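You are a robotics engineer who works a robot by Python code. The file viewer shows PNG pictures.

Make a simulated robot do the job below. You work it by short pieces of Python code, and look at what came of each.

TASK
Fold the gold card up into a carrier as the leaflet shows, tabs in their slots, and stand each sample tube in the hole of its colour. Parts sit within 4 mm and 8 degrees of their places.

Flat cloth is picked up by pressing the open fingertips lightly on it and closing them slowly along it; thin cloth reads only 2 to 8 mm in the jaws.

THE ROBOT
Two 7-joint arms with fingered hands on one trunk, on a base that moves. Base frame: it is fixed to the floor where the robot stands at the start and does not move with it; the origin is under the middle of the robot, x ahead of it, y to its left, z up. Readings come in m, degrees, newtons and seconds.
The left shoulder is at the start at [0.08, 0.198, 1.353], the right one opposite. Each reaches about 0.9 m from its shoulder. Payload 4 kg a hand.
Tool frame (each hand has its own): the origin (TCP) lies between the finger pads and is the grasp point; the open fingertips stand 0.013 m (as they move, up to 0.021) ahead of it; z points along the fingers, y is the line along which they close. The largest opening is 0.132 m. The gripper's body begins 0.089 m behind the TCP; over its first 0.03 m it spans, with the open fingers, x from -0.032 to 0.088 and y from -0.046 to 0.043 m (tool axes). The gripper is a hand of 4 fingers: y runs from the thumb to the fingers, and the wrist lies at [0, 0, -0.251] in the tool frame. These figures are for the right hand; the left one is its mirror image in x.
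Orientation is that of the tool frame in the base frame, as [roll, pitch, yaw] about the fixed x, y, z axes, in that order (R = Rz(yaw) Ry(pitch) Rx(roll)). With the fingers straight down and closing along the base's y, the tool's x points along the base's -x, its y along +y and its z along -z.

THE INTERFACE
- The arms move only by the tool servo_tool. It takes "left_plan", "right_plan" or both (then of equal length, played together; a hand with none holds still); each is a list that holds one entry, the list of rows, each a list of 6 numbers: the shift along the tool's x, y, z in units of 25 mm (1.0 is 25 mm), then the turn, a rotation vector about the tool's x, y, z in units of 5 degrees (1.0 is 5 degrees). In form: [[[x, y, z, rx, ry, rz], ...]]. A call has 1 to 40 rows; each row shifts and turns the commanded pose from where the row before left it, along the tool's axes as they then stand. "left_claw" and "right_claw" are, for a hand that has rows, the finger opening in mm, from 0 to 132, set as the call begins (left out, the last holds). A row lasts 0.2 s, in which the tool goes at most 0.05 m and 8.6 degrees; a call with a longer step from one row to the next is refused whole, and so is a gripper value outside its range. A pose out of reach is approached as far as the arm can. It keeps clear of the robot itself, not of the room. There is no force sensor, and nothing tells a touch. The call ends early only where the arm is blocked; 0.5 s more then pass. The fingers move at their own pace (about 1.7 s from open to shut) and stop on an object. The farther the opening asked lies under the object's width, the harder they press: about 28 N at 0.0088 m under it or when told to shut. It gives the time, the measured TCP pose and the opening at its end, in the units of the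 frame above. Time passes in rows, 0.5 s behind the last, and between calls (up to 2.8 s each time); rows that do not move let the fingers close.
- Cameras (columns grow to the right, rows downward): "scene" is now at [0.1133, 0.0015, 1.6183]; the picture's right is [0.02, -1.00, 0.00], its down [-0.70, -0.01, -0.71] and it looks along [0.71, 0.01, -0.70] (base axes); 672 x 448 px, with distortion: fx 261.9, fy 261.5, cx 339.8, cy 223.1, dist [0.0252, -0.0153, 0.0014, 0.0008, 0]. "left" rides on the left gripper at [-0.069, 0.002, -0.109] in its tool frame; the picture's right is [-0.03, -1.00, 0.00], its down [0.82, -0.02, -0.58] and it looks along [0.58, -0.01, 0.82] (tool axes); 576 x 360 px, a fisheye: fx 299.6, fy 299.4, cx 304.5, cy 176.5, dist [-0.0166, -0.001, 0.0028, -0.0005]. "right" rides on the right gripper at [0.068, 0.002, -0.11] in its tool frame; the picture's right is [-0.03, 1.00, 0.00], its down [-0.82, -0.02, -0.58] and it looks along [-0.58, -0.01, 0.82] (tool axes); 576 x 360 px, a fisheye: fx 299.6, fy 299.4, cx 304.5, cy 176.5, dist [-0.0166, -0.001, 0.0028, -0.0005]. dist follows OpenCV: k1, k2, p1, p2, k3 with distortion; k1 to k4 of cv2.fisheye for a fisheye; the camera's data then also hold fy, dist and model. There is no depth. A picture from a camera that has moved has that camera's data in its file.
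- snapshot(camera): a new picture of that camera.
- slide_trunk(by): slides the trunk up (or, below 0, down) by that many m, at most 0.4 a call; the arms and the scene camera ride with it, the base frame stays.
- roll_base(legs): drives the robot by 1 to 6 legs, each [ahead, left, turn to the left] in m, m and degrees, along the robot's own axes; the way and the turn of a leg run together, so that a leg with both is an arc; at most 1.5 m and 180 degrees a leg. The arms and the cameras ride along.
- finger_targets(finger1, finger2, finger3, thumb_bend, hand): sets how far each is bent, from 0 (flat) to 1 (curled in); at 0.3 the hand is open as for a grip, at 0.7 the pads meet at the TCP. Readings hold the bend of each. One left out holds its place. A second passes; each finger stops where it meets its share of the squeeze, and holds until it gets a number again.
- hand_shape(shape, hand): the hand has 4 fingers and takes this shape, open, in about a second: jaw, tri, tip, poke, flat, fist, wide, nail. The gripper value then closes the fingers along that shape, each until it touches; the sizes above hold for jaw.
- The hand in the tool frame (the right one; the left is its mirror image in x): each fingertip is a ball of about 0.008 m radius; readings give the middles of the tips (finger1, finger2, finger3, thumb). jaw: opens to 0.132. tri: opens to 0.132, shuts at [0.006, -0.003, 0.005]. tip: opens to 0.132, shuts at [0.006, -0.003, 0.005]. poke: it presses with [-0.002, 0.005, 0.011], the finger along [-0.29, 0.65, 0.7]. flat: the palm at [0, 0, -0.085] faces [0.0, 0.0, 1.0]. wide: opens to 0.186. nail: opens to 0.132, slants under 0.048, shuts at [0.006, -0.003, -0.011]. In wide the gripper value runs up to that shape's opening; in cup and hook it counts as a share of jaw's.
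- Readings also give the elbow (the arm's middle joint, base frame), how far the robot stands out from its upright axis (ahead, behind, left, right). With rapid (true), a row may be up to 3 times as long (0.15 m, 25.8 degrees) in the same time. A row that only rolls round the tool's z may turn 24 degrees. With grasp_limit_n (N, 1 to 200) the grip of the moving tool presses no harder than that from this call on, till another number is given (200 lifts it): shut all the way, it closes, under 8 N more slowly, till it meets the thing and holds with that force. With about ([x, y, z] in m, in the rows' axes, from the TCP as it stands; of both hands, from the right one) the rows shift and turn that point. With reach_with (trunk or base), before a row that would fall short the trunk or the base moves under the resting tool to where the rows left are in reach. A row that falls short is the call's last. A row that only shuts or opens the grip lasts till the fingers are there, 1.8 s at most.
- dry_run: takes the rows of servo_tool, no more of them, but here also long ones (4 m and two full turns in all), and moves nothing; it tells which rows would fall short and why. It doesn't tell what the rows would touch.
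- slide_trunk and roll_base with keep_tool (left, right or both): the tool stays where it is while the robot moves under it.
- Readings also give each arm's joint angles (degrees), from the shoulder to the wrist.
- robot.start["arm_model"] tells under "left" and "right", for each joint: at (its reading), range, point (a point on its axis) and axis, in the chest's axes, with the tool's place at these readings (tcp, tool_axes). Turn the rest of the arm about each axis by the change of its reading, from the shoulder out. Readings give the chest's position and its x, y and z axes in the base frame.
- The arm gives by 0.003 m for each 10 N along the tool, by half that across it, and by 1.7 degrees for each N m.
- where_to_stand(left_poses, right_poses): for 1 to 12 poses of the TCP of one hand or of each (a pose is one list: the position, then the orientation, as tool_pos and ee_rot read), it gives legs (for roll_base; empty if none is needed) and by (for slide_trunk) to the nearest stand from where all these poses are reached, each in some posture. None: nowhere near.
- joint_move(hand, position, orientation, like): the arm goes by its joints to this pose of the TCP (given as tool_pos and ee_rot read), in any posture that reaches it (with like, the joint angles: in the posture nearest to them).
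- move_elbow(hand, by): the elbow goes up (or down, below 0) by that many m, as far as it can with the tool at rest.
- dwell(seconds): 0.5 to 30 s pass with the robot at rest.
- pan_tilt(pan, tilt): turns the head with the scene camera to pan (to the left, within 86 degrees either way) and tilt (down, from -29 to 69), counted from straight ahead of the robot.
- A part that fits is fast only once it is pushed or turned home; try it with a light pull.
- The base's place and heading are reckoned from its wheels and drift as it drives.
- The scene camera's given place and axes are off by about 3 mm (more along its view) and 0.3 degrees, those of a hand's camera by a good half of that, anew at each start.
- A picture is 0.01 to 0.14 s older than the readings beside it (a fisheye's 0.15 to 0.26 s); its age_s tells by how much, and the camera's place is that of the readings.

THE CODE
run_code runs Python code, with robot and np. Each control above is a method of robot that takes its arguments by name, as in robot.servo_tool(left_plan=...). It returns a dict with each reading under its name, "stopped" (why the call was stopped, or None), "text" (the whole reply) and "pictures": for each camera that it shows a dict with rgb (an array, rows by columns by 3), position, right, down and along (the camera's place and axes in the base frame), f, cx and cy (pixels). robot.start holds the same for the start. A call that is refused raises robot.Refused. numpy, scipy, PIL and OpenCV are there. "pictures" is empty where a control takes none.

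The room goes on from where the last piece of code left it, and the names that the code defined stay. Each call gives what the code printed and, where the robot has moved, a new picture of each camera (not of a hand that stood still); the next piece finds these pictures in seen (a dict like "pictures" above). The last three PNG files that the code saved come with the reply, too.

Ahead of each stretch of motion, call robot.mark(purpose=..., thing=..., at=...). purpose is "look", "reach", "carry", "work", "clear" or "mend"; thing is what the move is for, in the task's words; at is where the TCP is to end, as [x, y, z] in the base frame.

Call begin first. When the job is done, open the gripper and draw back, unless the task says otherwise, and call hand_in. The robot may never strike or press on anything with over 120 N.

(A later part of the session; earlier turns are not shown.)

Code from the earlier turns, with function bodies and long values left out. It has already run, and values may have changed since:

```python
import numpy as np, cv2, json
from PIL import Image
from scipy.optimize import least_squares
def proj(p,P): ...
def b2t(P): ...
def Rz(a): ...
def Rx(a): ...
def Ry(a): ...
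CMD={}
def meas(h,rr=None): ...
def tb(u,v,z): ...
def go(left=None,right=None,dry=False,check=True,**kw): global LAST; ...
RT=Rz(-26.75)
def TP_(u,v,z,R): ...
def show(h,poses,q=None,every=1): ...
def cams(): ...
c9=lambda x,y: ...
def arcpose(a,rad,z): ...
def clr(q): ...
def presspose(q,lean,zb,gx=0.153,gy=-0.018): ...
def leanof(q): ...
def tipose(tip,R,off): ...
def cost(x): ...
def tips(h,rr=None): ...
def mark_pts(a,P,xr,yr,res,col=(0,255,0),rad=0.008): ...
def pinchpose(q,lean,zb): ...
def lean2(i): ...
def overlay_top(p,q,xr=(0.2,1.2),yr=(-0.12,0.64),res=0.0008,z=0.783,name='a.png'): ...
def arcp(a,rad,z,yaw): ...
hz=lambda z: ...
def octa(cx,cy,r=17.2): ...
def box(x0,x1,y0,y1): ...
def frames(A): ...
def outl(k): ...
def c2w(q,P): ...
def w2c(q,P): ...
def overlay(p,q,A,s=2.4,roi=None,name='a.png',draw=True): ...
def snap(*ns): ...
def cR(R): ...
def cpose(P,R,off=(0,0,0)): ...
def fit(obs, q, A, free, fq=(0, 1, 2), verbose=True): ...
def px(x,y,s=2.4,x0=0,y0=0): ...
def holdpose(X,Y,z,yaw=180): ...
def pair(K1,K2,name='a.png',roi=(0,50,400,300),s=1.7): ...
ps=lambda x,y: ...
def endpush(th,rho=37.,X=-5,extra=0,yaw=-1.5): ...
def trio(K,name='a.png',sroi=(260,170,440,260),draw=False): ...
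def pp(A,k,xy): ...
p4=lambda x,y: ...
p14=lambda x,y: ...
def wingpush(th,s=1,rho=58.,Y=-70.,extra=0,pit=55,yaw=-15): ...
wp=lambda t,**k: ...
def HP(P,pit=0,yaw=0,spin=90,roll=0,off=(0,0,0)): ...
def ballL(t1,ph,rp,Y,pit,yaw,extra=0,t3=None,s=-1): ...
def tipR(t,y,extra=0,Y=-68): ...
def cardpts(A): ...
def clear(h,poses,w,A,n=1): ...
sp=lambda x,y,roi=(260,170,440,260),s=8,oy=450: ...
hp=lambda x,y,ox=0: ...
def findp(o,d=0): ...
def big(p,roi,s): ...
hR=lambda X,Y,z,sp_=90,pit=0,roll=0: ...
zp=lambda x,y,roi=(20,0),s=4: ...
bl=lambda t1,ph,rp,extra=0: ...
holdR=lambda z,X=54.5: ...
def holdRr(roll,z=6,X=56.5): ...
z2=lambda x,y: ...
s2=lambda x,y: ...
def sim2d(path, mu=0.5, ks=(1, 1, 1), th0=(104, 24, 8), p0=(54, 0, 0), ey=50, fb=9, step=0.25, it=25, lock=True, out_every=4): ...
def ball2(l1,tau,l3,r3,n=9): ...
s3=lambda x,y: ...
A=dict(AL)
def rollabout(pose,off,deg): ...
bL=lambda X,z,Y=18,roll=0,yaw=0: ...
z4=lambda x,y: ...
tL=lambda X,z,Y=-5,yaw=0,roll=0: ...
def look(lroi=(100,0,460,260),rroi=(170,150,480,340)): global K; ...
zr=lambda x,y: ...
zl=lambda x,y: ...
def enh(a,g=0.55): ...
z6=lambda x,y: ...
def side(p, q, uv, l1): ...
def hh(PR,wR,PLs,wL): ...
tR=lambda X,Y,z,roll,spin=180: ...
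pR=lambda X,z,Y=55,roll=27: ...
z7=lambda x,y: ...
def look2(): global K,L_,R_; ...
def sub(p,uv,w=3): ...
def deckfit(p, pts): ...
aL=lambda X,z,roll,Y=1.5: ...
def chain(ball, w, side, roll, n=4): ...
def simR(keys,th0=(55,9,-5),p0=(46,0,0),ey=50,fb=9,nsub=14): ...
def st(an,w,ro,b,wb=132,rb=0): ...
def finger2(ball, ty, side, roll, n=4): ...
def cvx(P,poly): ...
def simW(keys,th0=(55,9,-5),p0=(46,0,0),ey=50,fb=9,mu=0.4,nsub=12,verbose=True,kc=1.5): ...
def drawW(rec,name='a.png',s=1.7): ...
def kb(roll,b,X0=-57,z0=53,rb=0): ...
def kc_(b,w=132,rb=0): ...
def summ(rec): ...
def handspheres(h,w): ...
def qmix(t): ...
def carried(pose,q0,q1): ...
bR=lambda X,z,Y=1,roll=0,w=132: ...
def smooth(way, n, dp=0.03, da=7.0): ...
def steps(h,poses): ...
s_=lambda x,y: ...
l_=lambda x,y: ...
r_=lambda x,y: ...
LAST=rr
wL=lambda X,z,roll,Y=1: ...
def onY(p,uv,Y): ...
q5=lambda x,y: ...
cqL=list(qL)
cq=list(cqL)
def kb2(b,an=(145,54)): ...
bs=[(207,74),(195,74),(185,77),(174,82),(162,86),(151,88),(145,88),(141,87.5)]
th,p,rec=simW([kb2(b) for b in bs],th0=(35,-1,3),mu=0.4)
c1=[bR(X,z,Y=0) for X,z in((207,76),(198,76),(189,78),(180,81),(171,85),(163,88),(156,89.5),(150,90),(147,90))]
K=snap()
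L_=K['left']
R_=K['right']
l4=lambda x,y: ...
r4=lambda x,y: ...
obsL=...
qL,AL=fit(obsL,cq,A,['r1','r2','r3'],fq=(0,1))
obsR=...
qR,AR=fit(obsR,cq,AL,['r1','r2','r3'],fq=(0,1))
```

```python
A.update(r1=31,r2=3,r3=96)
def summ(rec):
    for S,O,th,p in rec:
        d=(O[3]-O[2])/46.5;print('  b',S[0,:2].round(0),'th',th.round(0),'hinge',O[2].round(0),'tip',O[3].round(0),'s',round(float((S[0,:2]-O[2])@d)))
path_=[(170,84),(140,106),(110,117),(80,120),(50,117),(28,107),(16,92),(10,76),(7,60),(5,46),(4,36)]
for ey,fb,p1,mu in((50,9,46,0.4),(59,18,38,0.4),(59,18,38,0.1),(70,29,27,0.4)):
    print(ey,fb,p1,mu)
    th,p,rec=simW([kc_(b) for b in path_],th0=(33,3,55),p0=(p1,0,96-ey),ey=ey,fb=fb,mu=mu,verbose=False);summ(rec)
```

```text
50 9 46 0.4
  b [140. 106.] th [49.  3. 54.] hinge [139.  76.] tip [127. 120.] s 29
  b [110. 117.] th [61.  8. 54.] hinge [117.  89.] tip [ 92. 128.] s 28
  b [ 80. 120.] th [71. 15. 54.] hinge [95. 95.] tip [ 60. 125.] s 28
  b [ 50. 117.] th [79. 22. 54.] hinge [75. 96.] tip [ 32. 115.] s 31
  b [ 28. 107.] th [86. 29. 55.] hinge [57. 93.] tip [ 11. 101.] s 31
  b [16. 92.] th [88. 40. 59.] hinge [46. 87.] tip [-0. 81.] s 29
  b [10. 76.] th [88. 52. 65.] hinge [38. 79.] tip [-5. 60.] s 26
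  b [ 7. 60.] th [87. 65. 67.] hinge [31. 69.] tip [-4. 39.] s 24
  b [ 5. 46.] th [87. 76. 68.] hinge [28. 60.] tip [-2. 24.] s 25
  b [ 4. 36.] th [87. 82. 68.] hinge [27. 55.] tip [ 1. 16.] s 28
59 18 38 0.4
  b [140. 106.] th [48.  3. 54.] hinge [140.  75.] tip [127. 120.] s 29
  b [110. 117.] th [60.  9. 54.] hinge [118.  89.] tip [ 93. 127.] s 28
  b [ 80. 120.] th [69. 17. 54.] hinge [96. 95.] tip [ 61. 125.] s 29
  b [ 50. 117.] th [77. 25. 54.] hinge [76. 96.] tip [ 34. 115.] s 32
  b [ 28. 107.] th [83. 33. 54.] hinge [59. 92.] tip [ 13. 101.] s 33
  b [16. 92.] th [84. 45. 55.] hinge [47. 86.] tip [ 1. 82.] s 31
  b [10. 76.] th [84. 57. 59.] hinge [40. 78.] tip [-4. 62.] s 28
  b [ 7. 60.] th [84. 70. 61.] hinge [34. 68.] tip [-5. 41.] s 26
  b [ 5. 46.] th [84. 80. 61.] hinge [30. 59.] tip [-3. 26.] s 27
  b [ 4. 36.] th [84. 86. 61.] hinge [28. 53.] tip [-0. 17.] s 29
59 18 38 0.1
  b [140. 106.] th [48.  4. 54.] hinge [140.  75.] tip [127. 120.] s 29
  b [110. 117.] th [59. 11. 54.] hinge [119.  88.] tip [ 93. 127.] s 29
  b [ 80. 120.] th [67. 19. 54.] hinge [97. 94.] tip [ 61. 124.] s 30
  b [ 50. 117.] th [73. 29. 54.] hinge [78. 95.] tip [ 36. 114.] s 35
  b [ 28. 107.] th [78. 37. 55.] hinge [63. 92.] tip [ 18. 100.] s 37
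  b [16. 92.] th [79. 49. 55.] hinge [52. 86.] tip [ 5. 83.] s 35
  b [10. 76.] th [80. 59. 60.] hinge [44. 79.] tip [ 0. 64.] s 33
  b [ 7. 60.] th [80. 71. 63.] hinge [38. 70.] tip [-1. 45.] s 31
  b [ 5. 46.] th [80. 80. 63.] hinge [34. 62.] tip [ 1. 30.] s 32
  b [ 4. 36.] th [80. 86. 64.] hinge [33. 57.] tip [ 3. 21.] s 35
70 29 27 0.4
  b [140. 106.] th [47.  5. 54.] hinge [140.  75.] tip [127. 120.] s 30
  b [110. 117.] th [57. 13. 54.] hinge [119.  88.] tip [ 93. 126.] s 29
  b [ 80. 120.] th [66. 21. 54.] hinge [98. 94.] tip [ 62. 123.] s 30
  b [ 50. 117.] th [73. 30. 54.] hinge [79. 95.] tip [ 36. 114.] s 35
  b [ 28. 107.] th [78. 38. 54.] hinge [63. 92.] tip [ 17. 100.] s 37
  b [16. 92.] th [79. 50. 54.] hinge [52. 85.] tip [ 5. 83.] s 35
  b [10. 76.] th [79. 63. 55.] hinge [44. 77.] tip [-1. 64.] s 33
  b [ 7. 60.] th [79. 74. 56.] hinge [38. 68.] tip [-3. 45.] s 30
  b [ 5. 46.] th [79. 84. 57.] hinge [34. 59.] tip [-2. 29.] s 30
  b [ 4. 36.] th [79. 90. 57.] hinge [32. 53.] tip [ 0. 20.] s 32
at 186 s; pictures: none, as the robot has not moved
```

```python
def summ(rec):
    for S,O,th,p in rec:
        d=(O[3]-O[2])/46.5;print('  b',S[0,:2].round(0),S[13,:2].round(0),'th',th.round(0),'hinge',O[2].round(0),'tip',O[3].round(0),'s',round(float((S[0,:2]-O[2])@d)))
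path2=[(172,84,64,0),(141,105,64,0),(110,116,64,0),(80,119,64,1),(50,116,64,3),(28,106,64,5),(16,92,64,7),(11,76,64,8),(8,60,64,8),(7,48,64,8),(7,40,64,6),(7,34,64,3),(13,34,57,1),(13.7,26,56.5,0),(13.7,18,56.5,0)]
for ey,fb,p1,mu in((50,9,46,0.4),(70,29,27,0.3)):
    print(ey,fb,p1,mu)
    th,p,rec=simW([kc_(b[:2],b[2],b[3]) for b in path2],th0=(33,3,55),p0=(p1,0,96-ey),ey=ey,fb=fb,mu=mu,verbose=False);summ(rec)
drawW(rec[5:],s=1.6)
```

```text
50 9 46 0.4
  b [141. 105.] [221. 105.] th [49.  3. 54.] hinge [140.  75.] tip [127. 120.] s 28
  b [110. 116.] [190. 116.] th [62.  8. 54.] hinge [117.  89.] tip [ 91. 128.] s 26
  b [ 80. 119.] [160. 118.] th [71. 15. 54.] hinge [94. 96.] tip [ 59. 125.] s 26
  b [ 50. 116.] [130. 112.] th [80. 23. 54.] hinge [74. 96.] tip [ 31. 115.] s 30
  b [ 28. 106.] [108.  99.] th [86. 30. 55.] hinge [56. 92.] tip [ 10. 100.] s 30
  b [16. 92.] [95. 82.] th [89. 40. 58.] hinge [45. 86.] tip [-2. 81.] s 28
  b [11. 76.] [90. 65.] th [89. 51. 67.] hinge [37. 79.] tip [-5. 59.] s 25
  b [ 8. 60.] [87. 49.] th [87. 66. 68.] hinge [31. 69.] tip [-4. 38.] s 23
  b [ 7. 48.] [86. 37.] th [89. 74. 71.] hinge [26. 60.] tip [-1. 23.] s 21
  b [ 7. 40.] [87. 32.] th [89. 80. 71.] hinge [25. 54.] tip [ 2. 14.] s 21
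  b [ 7. 34.] [87. 30.] th [88. 85. 71.] hinge [25. 51.] tip [4. 9.] s 23
  b [13. 34.] [86. 33.] th [88. 83. 87.] hinge [26. 53.] tip [16.  7.] s 21
  b [14. 26.] [86. 26.] th [89. 86. 89.] hinge [25. 49.] tip [19.  3.] s 24
  b [14. 18.] [86. 18.] th [88. 86. 90.] hinge [25. 49.] tip [21.  3.] s 32
70 29 27 0.3
  b [141. 105.] [221. 105.] th [46.  6. 55.] hinge [141.  74.] tip [127. 119.] s 30
  b [110. 116.] [190. 116.] th [57. 13. 55.] hinge [119.  88.] tip [ 92. 126.] s 28
  b [ 80. 119.] [160. 118.] th [65. 22. 54.] hinge [98. 94.] tip [ 61. 123.] s 29
  b [ 50. 116.] [130. 112.] th [71. 32. 54.] hinge [79. 94.] tip [ 36. 112.] s 35
  b [ 28. 106.] [108.  99.] th [76. 40. 54.] hinge [64. 91.] tip [18. 99.] s 38
  b [16. 92.] [95. 82.] th [77. 51. 55.] hinge [53. 85.] tip [ 7. 83.] s 37
  b [11. 76.] [90. 65.] th [77. 63. 56.] hinge [45. 77.] tip [ 1. 64.] s 33
  b [ 8. 60.] [87. 49.] th [78. 75. 57.] hinge [39. 68.] tip [-2. 45.] s 31
  b [ 7. 48.] [86. 37.] th [89. 80. 57.] hinge [25. 55.] tip [-7. 21.] s 18
  b [ 7. 40.] [87. 32.] th [89. 86. 57.] hinge [24. 49.] tip [-4. 12.] s 18
  b [ 7. 34.] [87. 30.] th [89. 91. 57.] hinge [24. 44.] tip [-1.  5.] s 18
  b [13. 34.] [86. 33.] th [88. 92. 65.] hinge [25. 44.] tip [5. 1.] s 14
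  b [14. 26.] [86. 26.] th [88. 89. 83.] hinge [25. 47.] tip [17.  1.] s 22
  b [14. 18.] [86. 18.] th [89. 88. 88.] hinge [24. 47.] tip [20.  1.] s 30
at 186 s; pictures: a.png
```

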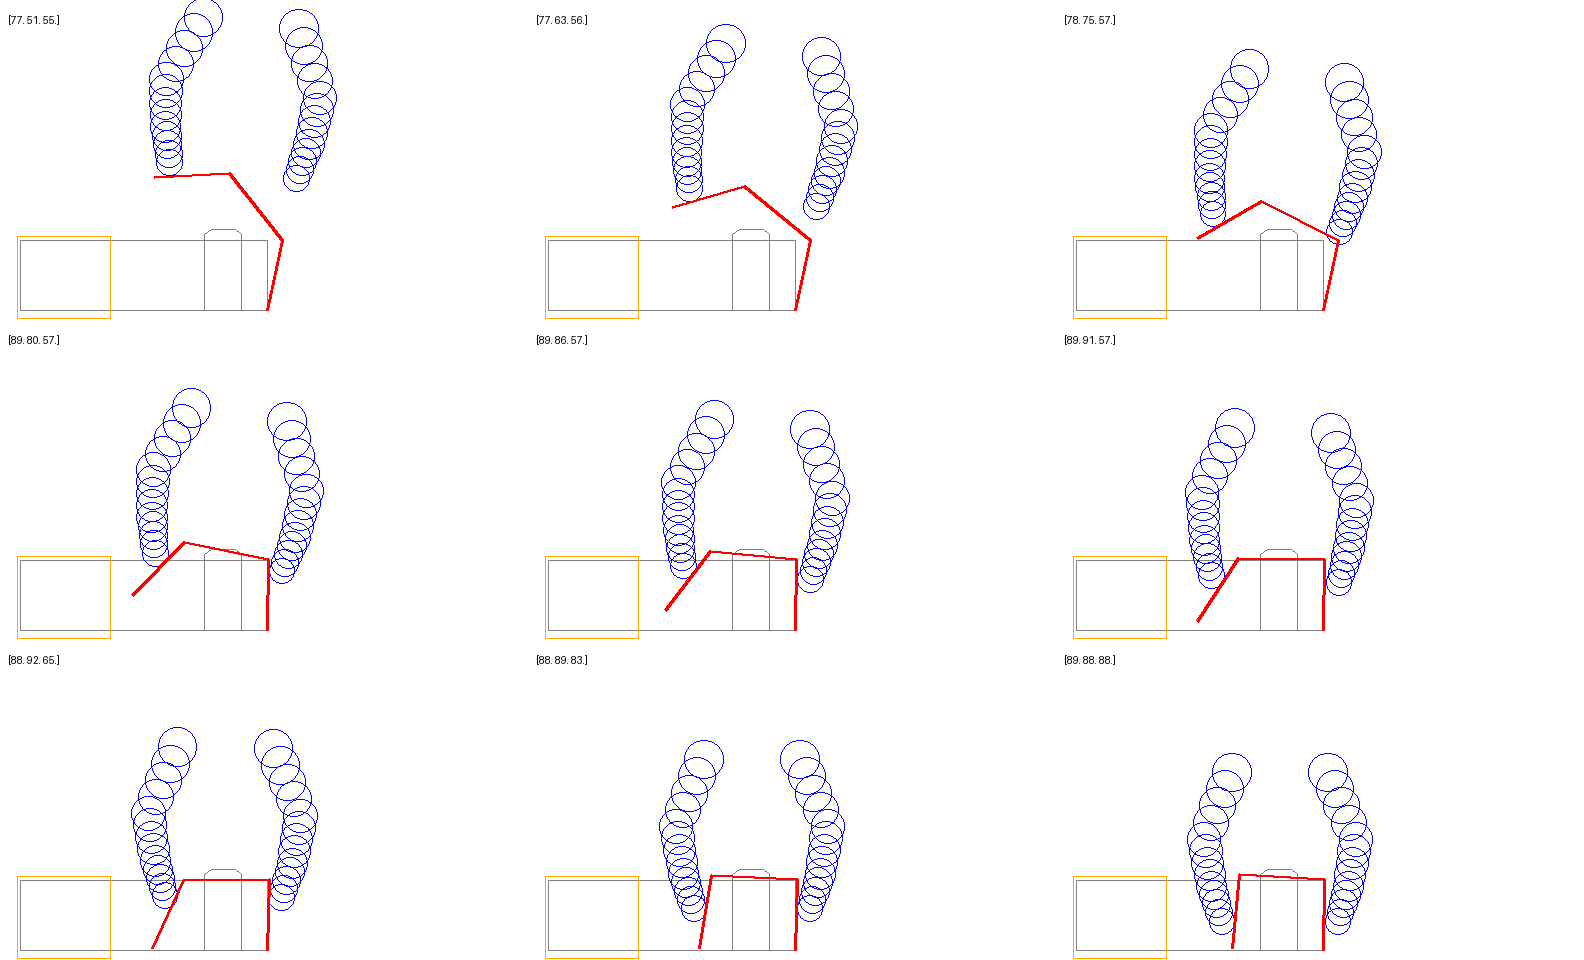

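```python
cq=list(cqL)
uL=lambda X,z,roll,w=44,Y=1: HP([X,Y,z],0,0,270,roll,off=(0,(w/2+8)/1000,0.005))  # upper fingertips of the left hand
d1=[CMD['left']]*3+[wL(-58,55,0),wL(-65,63,0),wL(-80,71,0),wL(-99,78,-0.5),wL(-114,83,-2)]
d2=smooth([d1[-1],uL(-20,82,-13),uL(-38,74,-25)],8)+[uL(-36.5,65,-25),uL(-34.5,57,-25),uL(-33.5,52.5,-25),uL(-33,50,-25)]
steps('left',d1+d2)
A2=dict(A,r1=46,r2=3,r3=55)
clear('left',d1[3:],186,A2,n=2)
wd=np.maximum(44,186-16*np.arange(0,len(d2)));print(wd)
clear('left',d2,wd,A2,n=2);clear('left',d2,44,A2,n=2)
go(left=d1+d2,dry=True);show('left',d1+d2,every=4)
T,R=d2[-1];print(w2c(cq,T),w2c(cq,T+R@np.array([0,-0.030,0.005])))
sw=[bR(X,z,Y=0,roll=r,w=64) for X,z,_,r in path2[:12]];hh(sw,64,[d2[-1]]*len(sw),44)
```

```text
left mm [0, 0, 0, 6, 11, 17, 20, 17, 7, 13, 11, 8, 6, 6, 7, 3, 9, 8, 5, 3] deg [0.0, 0.0, 0.0, 1.5, 0.0, 0.0, 0.5, 1.5, 1.6, 3.3, 3.3, 3.3, 3.3, 3.3, 3.3, 1.6, 0.0, 0.0, 0.0, 0.0]
0:f1.2/r2 -9,f2.2/r2 -9 | 1:f1.0/r2 -8,f2.0/r2 -7 | 2:f1.0/r2 6,f2.0/r2 6 | 3:f1.0/r2 27,f2.0/r2 27 | 4:f1.0/r3 40,f2.0/r3 40
[186 170 154 138 122 106  90  74  58  44  44  44]
0:f1.0/r3 46,f2.0/r3 46 | 1:f3.0/l2 50,th.0/l2 50 | 2:f3.0/l2 48,th.0/l2 48 | 3:f3.0/l2 43,th.0/l2 43 | 4:f3.0/l2 38,th.0/l2 38 | 5:f3.0/l2 34,th.0/l2 34 | 6:th.0/l1 28,f3.0/l1 28 | 7:th.0/l1 21,f3.0/l1 21 | 8:th.0/l1 12,f3.0/l1 12 | 9:f1.0/l2 3,f2.0/l2 3 | 10:f1.0/l2 -1,f2.0/l2 -1 | 11:f1.0/l2 -4,f2.0/l2 -4
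0:th.0/l2 16,f3.0/l2 17 | 1:th.0/l2 17,f3.0/l2 17 | 2:th.0/l2 16,f3.0/l2 16 | 3:th.0/l2 15,f3.0/l2 15 | 4:f3.0/l2 14,th.0/l2 14 | 5:f3.0/l2 12,th.0/l2 12 | 6:f3.0/l2 9,th.0/l2 9 | 7:f3.0/l2 8,th.0/l2 8 | 8:th.0/l1 6,f3.0/l1 6 | 9:f1.0/l2 3,f2.0/l2 3 | 10:f1.0/l2 -1,f2.0/l2 -1 | 11:f1.0/l2 -4,f2.0/l2 -4
every row is in reach
left fingertips at the last pose, as now bent (base frame): [[1.318, -0.587, 0.878], [1.334, -0.555, 0.878], [1.169, -0.471, 0.791], [1.153, -0.504, 0.794]]
[0.931 0.096 0.819] [-31.  18.  29.  58. 133. 132.  72.] 0.0001 [ 0.77 -0.17  1.02] [0.92 0.1  1.07]
[0.921 0.096 0.832] [-30.  17.  33.  57. 129. 137.  69.] 0.0 [ 0.77 -0.17  1.03] [0.92 0.1  1.08]
[0.865 0.096 0.858] [-23.   8.  43.  61. 126. 144.  57.] 0.0 [ 0.74 -0.18  1.03] [0.85 0.1  1.11]
[0.827 0.096 0.861] [-12.   3.  42.  70. 141. 143.  52.] 0.0 [ 0.7  -0.19  1.01] [0.75 0.1  1.1 ]
[0.819 0.096 0.839] [ -6.   4.  33.  74. 155. 136.  53.] 0.0001 [ 0.68 -0.2   0.99] [0.71 0.1  1.07]
[0.823 0.096 0.824] [ -7.   4.  31.  75. 157. 133.  55.] 0.0 [ 0.68 -0.2   0.98] [0.72 0.1  1.05]
[-62.3023   1.      41.853 ] [-87.3785   1.      24.6429]
0:f1.4/f1.4 185 | 1:f1.4/f1.8 157 | 2:f1.4/f1.8 129 | 3:f1.3/f1.8 101 | 4:f2.2/f2.8 72 | 5:f2.2/f2.8 48 | 6:f1.4/f1.8 35 | 7:f2.2/f2.5 28 | 8:f1.3/f1.4 22 | 9:f1.4/f1.4 20 | 10:f1.6/f1.4 19 | 11:f2.7/f2.4 17
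at 186 s; pictures: scene
```

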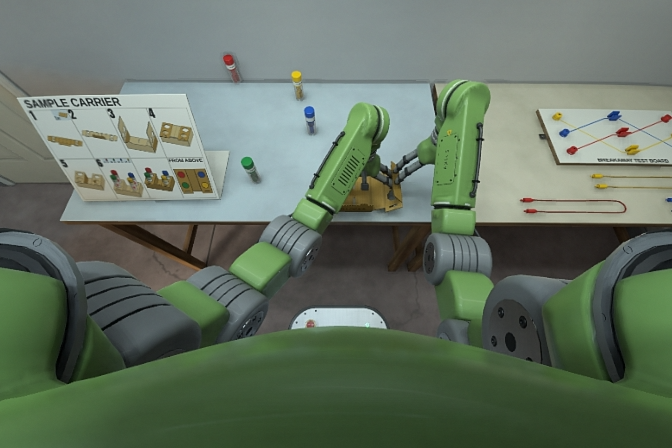

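```python
robot.mark(purpose='clear',thing='gold card (take the brace out of the crease)',at=[float(x) for x in d1[-1][0]])
go(left=d1,right=[CMD['right']],right_claw=64)
robot.mark(purpose='reach',thing='gold card (hold it by the left box)',at=[float(x) for x in d2[-1][0]])
go(left=d2,left_claw=44)
K=snap();L_=K['left'];R_=K['right'];S_=K['scene'];A.update(r1=40,r2=3,r3=55)
trio(K,sroi=(290,130,470,220),draw=True)
def tipsC():
    for h in('left','right'):
        T,R=meas(h);print(h,w2c(cq,T+np.array(LAST[h+'_fingertips'])@R.T).round(1).tolist())
tipsC()
Image.fromarray(big(S_,(310,140,450,220),10)).save('b.png')
```

```text
t 189.7 stopped None
  left pos [ 1.2911 -0.5541  0.855 ] err mm [-2.5 -0.1 -1. ] deg [-0.3  0.1 -0.1] w 0.1857 q [-24.3, 8.6, 42.5, 61.2, 123.7, 145.5, 56.4]
  right pos [ 1.5008 -0.6573  0.8773] err mm [-0.9  2.9 -0.2] deg [0.4 0.3 0.2] w 0.0645 q [5.7, -6.9, 63.1, 57.8, 118.2, 150.4, 22.3]
NOTE ["left joints allow a turn about the tool's z of: [250.0, -130.0]", "right joints allow a turn about the tool's z of: [160.0, -210.0]"]
t 192.5 stopped None
  left pos [ 1.247  -0.5319  0.8238] err mm [-2.2 -0.3 -0.6] deg [-0.1  0.2 -0.1] w 0.0381 q [-6.4, 3.6, 32.1, 74.7, 155.9, 134.5, 54.2]
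  right pos [ 1.5006 -0.657   0.8772] err mm [-1.1  3.2 -0.3] deg [0.4 0.3 0.2] w 0.0645 q [5.7, -7.1, 64.2, 57.2, 117.4, 151.2, 21.6]
NOTE ["left joints allow a turn about the tool's z of: [230.0, -120.0]"]
left [[-50.7, -18.0, 47.4], [-46.9, 18.4, 49.2], [-79.4, 17.7, 33.3], [-84.3, -18.1, 29.8]]
right [[178.2, -15.8, 89.8], [178.6, 20.0, 89.2], [258.6, 20.6, 89.6], [258.7, -15.2, 90.2]]
at 193 s; pictures: scene, right, left, a.png, b.png
```

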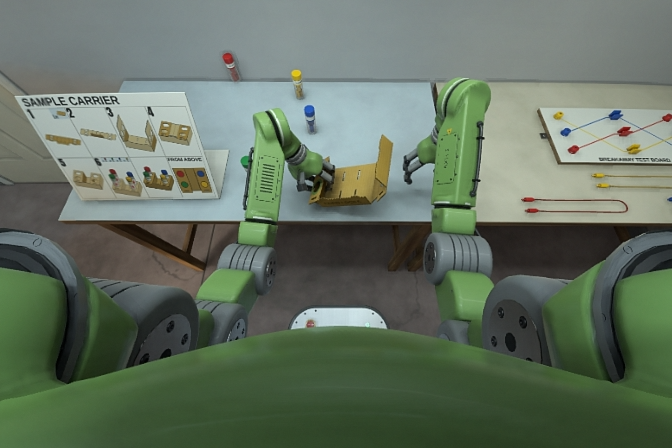

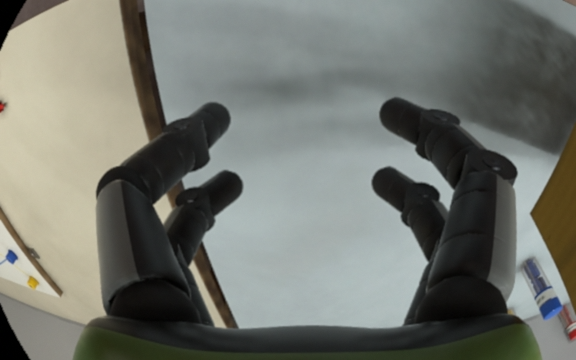

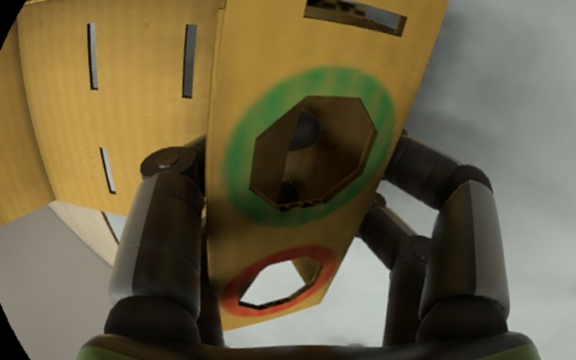

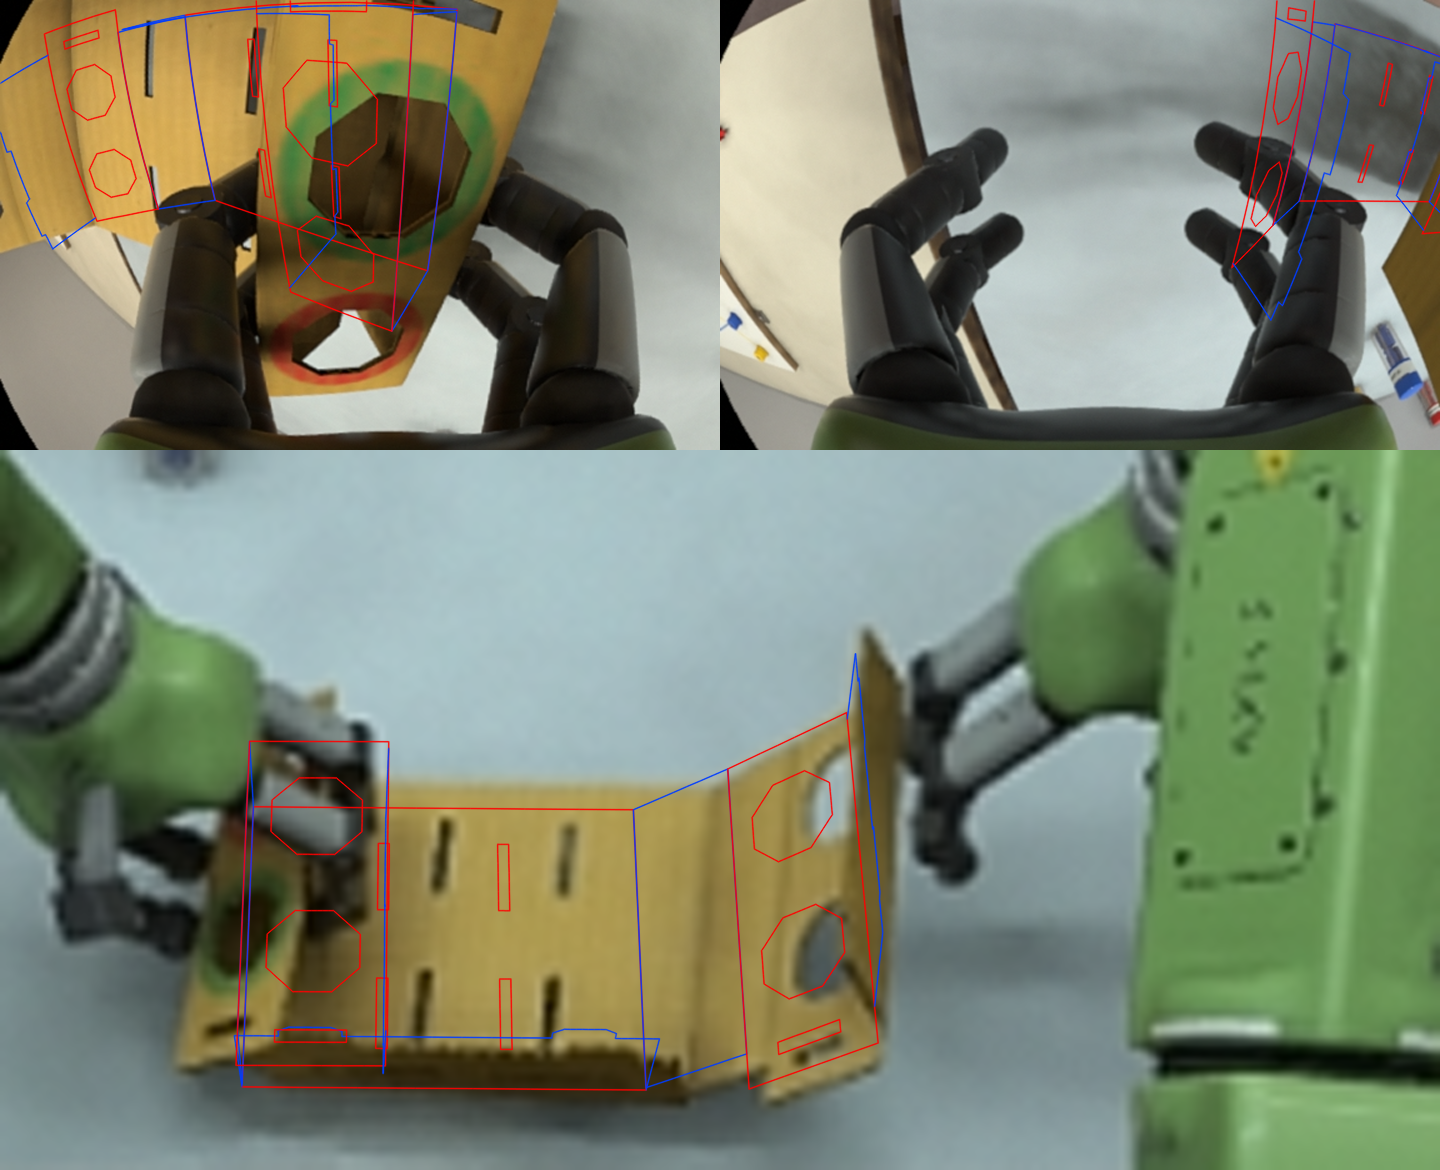

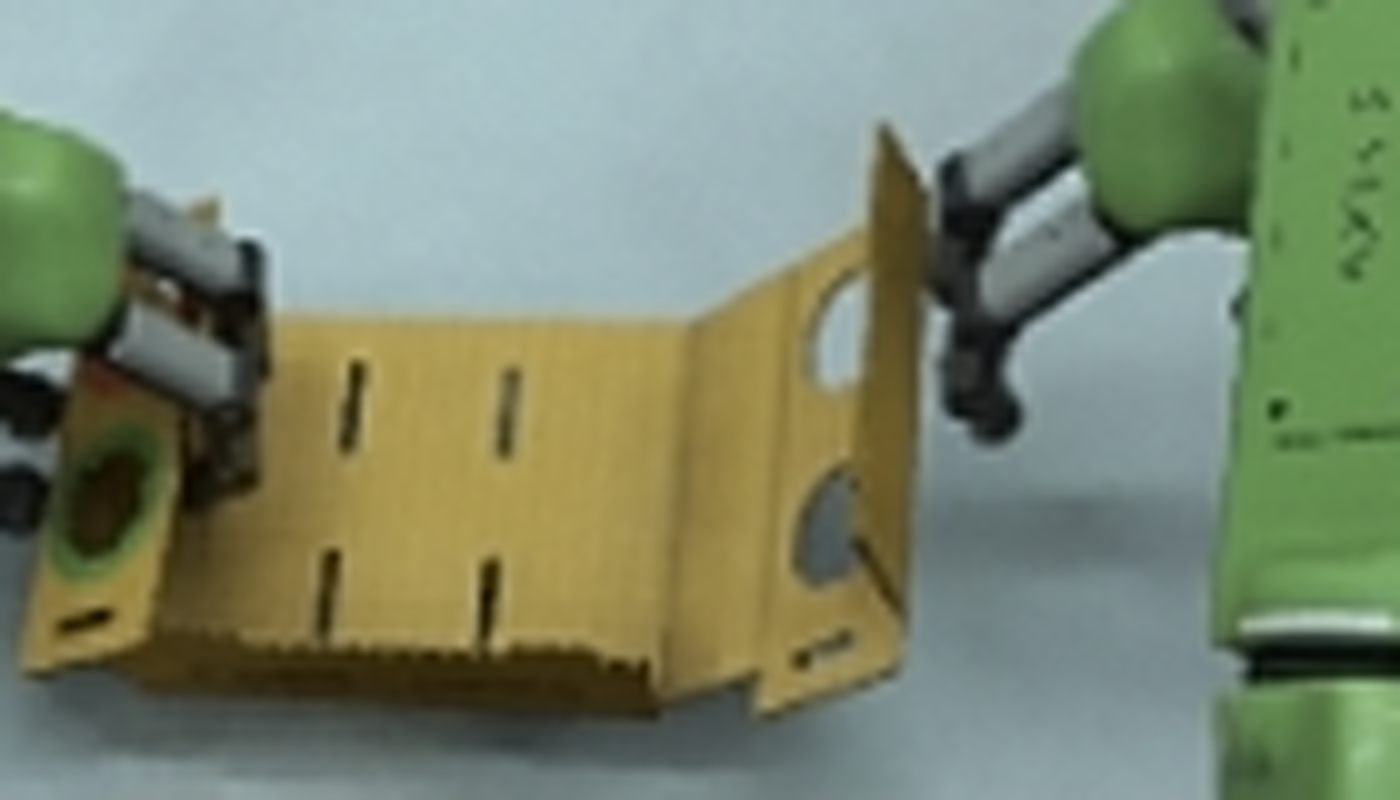

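```python
print(LAST['text'])
Image.fromarray(enh(big(L_,(0,0,576,360),2.8),.7)).save('a.png')
Image.fromarray(enh(big(S_,(280,140,400,215),12),.8)).save('b.png')
print(seen.keys(), [ (k,v.get('age_s')) for k,v in seen.items()])
```

```text
time_s: 192.5
left_tool_pos: [1.247, -0.5319, 0.8238]
left_ee_rot: [155.1, 0.2, 63.1]
left_width: 0.0381
left_shape: wide
left_bend: [0.68, 0.65, 0.66, 0.57]
left_fingertips: [[-0.0178, 0.0148, 0.0002], [0.0186, 0.019, 0.0], [0.0179, -0.0172, 0.0008], [-0.0179, -0.0231, 0.002]]
left_joint angles: [-6.4, 3.6, 32.1, 74.7, 155.9, 134.5, 54.2]
left_elbow: [0.9906, -0.7365, 0.9817]
right_tool_pos: [1.5006, -0.657, 0.8772]
right_ee_rot: [179.6, 0.2, -116.6]
right_width: 0.0645
right_shape: jaw
right_bend: [0.51, 0.51, 0.51, 0.5]
right_fingertips: [[0.018, 0.0404, 0.0051], [-0.0177, 0.0399, 0.0058], [-0.0181, -0.0401, 0.0049], [0.0177, -0.0401, 0.0042]]
right_joint angles: [5.7, -7.1, 64.2, 57.2, 117.4, 151.2, 21.6]
right_elbow: [1.3407, -0.9095, 1.0349]
left joints allow a turn about the tool's z of: [230.0, -120.0]
trunk travel left (down, up): [-0.67, 0.17]
robot x, y, heading: [1.0571, -1.0094, 63.7]
stands out: [0.575, 0.275, 0.275, 0.312]
chest position: [1.058, -1.009, 1.2636]
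chest axes: [[0.4452, 0.8954, -0.0024], [-0.8954, 0.4452, 0.0003], [0.0014, 0.0021, 1.0]]
head pan, tilt: [0.0, 66.1]
dict_keys(['scene', 'right', 'left']) [('scene', 0.136), ('right', 0.185), ('left', 0.226)]
at 193 s; pictures: a.png, b.png
```

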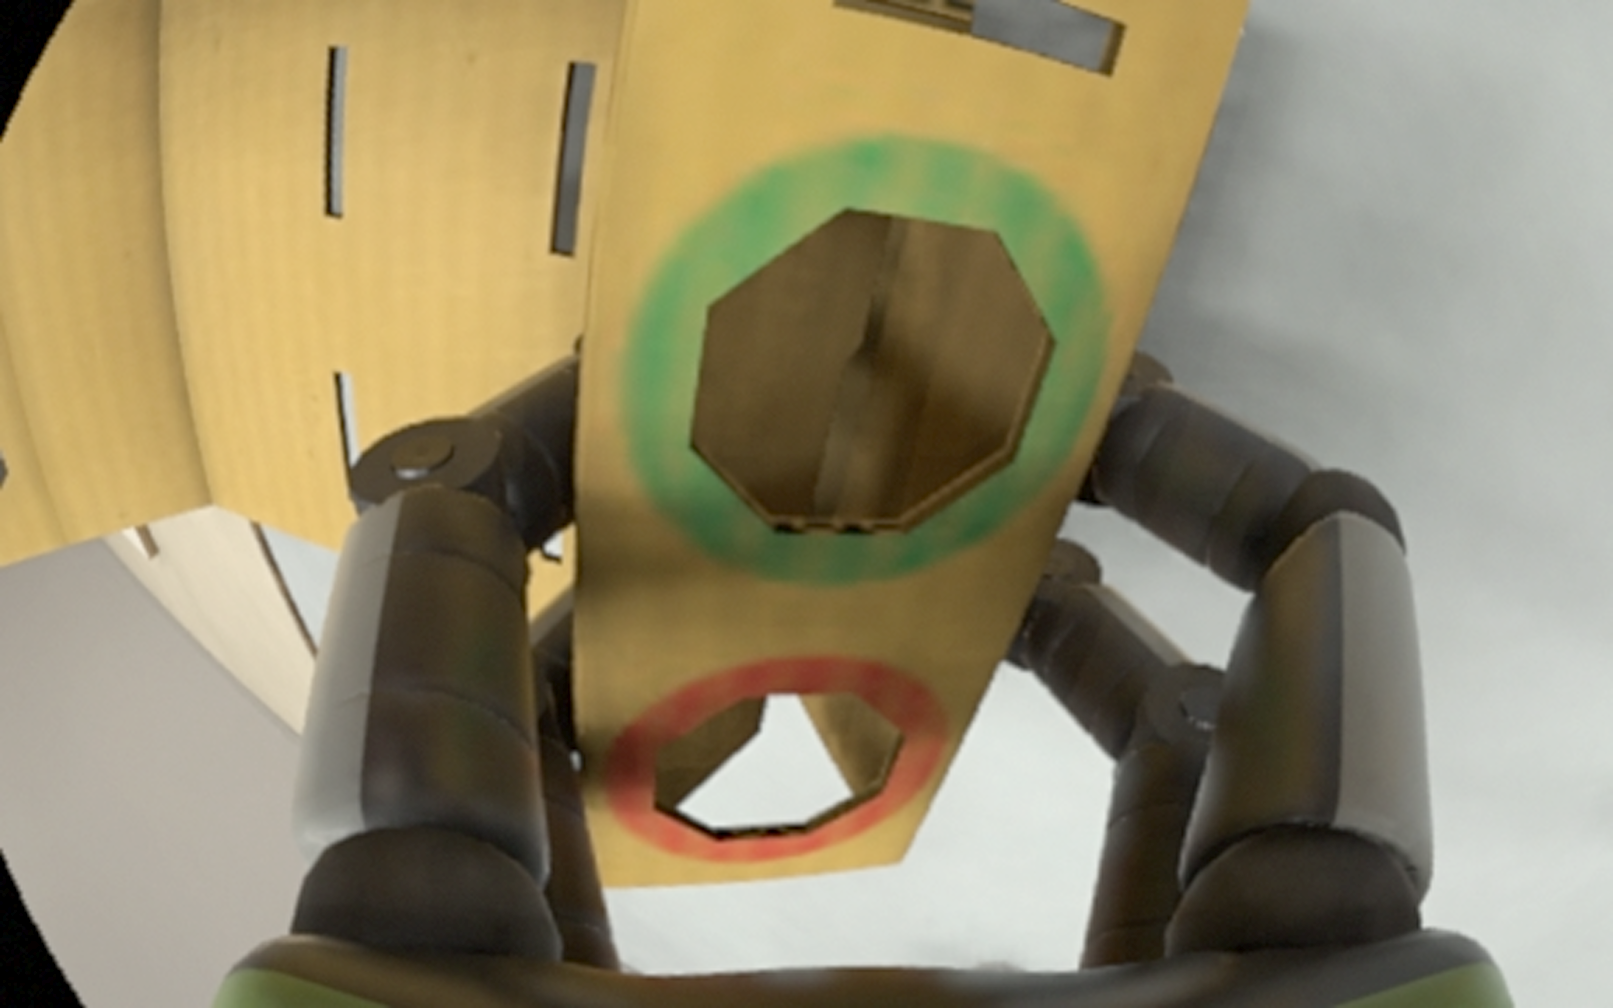

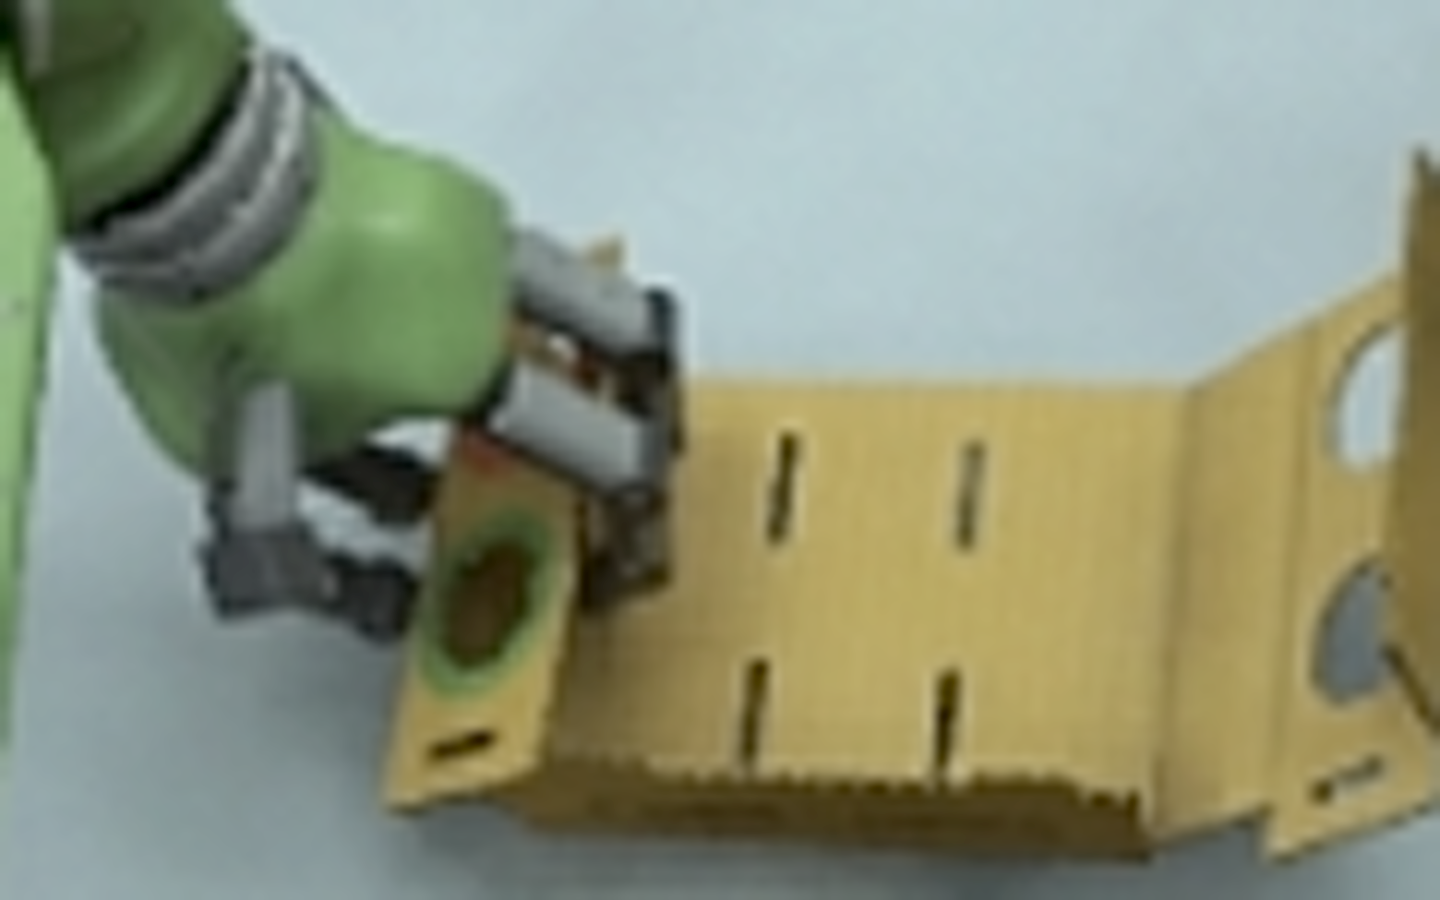

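```python
def fit6(obs,x0,A,free,offs=True,verbose=True):
    # x: u,v,z (mm), rx,ry,rz (deg, card axes); the scene camera gets its own pixel offset
    def un(x):
        A2=dict(A)
        for j,k in enumerate(free): A2[k]=x[8+j]
        return A2
    def W(x,P): return tb(x[0]/1000,x[1]/1000,x[2]/1000)+P/1000@(RT@Rz(x[5])@Ry(x[4])@Rx(x[3])).T
    def rs(x):
        A2=un(x)
        return np.r_[np.concatenate([(proj(p,W(x,pp(A2,k,xy)))[0]+(x[6:8] if p['model']!='fisheye' else 0)-uv)*(2 if p['model']!='fisheye' else 1) for p,k,xy,uv in obs]),(x[6]-1.2)*2,x[7]*2]
    f=least_squares(rs,np.r_[x0,0,0,[A[k] for k in free]],loss='soft_l1');A2=un(f.x)
    if verbose: print(f.x[:8].round(1),{k:round(float(v),1) for k,v in A2.items()},'res',f.fun.round(1).reshape(-1,2).tolist())
    return f.x,A2,(lambda P,x=f.x:W(x,np.array(P,float)))
s12=lambda x,y:zp(x,y,(280,140),12)
obs=[(L_,'base',(-24,-46.5,1),l_(582,63)),(L_,'base',(-24,-15.5,1),l_(563,253)),(L_,'base',(24,-46.5,1),l_(338,47)),(L_,'base',(24,-15.5,1),l_(334,215)),(L_,'base',(24,15.5,1),l_(343,373)),(L_,'base',(77,63.5,1),l_(213,505)),
(L_,'l2',(26.7+7.1,-28.5-17.2,-1.2),l_(848,208)),(L_,'l2',(26.7-7.1,-28.5-17.2,-1.2),l_(997,231)),(L_,'l2',(26.7-17.2,-28.5-7.1,-1.2),l_(1055,341)),(L_,'l2',(26.7-7.1,-28.5+17.2,-1.2),l_(905,533)),(L_,'l2',(26.7+7.1,-28.5+17.2,-1.2),l_(775,532)),(L_,'l2',(26.7+17.2,-28.5+7.1,-1.2),l_(692,445)),(L_,'l2',(26.7+17.2,-28.5-7.1,-1.2),l_(708,308)),(L_,'l2',(-1,63.5,-1.2),l_(901,861)),(L_,'l2',(26.7,31,-1.2),l_(780,767)),
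(L_,'l3',(43.5,57,1),l_(760,735)),
(S_,'base',(-24,46.5,1),s12(790,435)),(S_,'base',(-24,15.5,1),s12(778,545)),(S_,'base',(-24,-15.5,1),s12(757,660)),(S_,'base',(24,46.5,1),s12(975,442)),(S_,'base',(24,15.5,1),s12(966,548)),(S_,'base',(24,-15.5,1),s12(950,670)),(S_,'base',(77,63.5,1),s12(1188,388)),(S_,'base',(77,-64.5,-1),s12(1148,858)),
(S_,'l2',(0,-77,-1),s12(388,808)),(S_,'l2',(53.7,-77,-1),s12(540,770)),(S_,'l2',(53.7,63.5,-1),s12(618,235)),(S_,'r1',(44.3,63.5,1),s12(1318,322)),(S_,'r2',(0,-77,1),s12(1268,860)),(S_,'r2',(53.7,-77,1),s_(903,660)),(S_,'r3',(43.5,57,1),s_(882,122)),(S_,'r3',(43.5,-58,1),s_(857,538))]
x6,A6,W6=fit6(obs,[900,100,795,0,5,-4],dict(A,l1=70,l2=90,l3=135),['l1','l2','l3','r1','r2','r3'])
print(b2t(W6([(-77,-63.5,0),(-77,63.5,0),(77,63.5,0),(77,-63.5,0)])).round(4))
for k,xy in(('l1',(44.3,0)),('l2',(53.7,0)),('l3',(46.5,0))): print(k,pp(A6,k,xy).round(1),w2c(cq,W6(pp(A6,k,xy))).round(1))
Image.fromarray(enh(big(L_,(200,60,400,320),5),.6)).save('a.png')
```

```text
[892.4  79.4 837.2   5.8 -16.7 -11.    3.2   3.5] {'e': 89.0, 'r1': 36.7, 'r2': -0.4, 'r3': 72.5, 'l1': 56.2, 'l2': 99.9, 'l3': 141.2} res [[0.2, 1.2], [-0.4, 1.1], [0.3, 0.6], [0.3, 0.6], [0.0, -2.1], [-0.0, -2.6], [-0.2, -0.4], [-0.0, -0.6], [0.3, -0.7], [-0.5, -0.1], [0.5, 0.6], [-1.1, 1.3], [0.4, -0.2], [0.3, -0.8], [-0.5, 1.5], [0.9, -2.3], [1.1, -0.0], [-0.3, -0.1], [-0.3, -0.5], [1.1, -1.4], [-0.6, -0.4], [-1.1, -1.6], [2.5, -2.9], [-2.2, 0.4], [-5.3, 1.0], [-4.7, 2.1], [1.1, 2.0], [2.7, -2.3], [-1.2, 1.4], [0.8, 4.0], [1.1, -1.0], [-4.3, -0.7], [4.0, 7.0]]
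[[0.8097 0.0311 0.8089]
 [0.8303 0.1558 0.8212]
 [0.9751 0.1276 0.8655]
 [0.9545 0.0029 0.8531]]
l1 [[-101.7    0.    36.8]] [[-99.2   1.6  60.5]]
l2 [[-52.6   0.   58.6]] [[-59.6  -8.4  95.4]]
l3 [[-73.9   0.   17.2]] [[-67.3  -2.7  49.9]]
at 193 s; pictures: a.png
```

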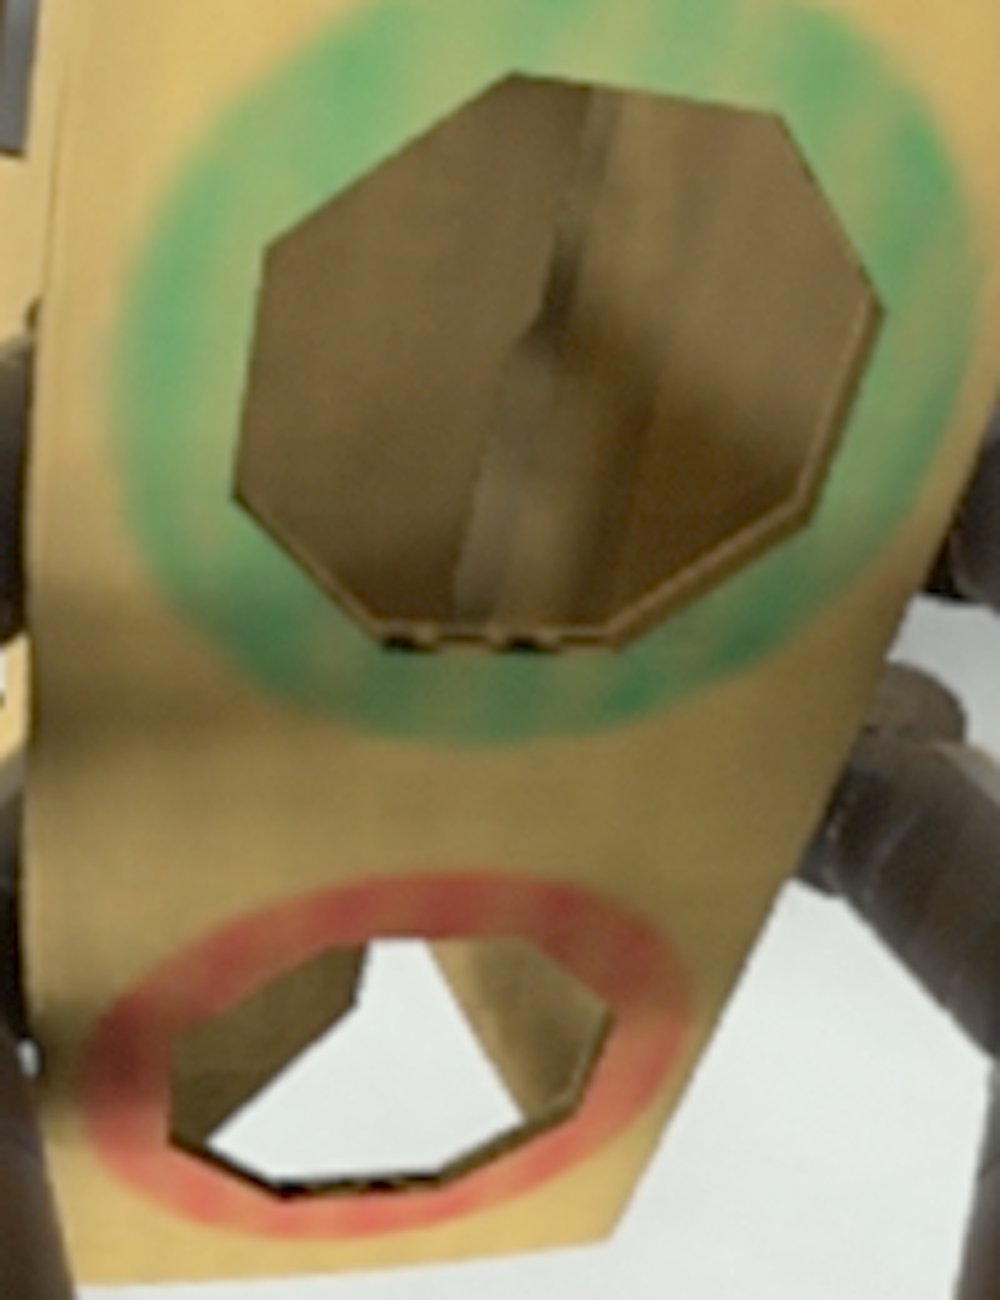

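```python
rr=robot.snapshot(camera='left');print(rr['text'])
K=snap();L_=K['left'];R_=K['right'];S_=K['scene']
Image.fromarray(enh(big(L_,(0,0,576,360),2.8),.7)).save('a.png')
Image.fromarray(enh(big(S_,(280,120,420,215),11),.8)).save('b.png')
Image.fromarray(enh(big(R_,(0,0,576,360),2.5),.7)).save('c.png')
```

```text
taken
at 194 s; pictures: a.png, b.png, c.png
```

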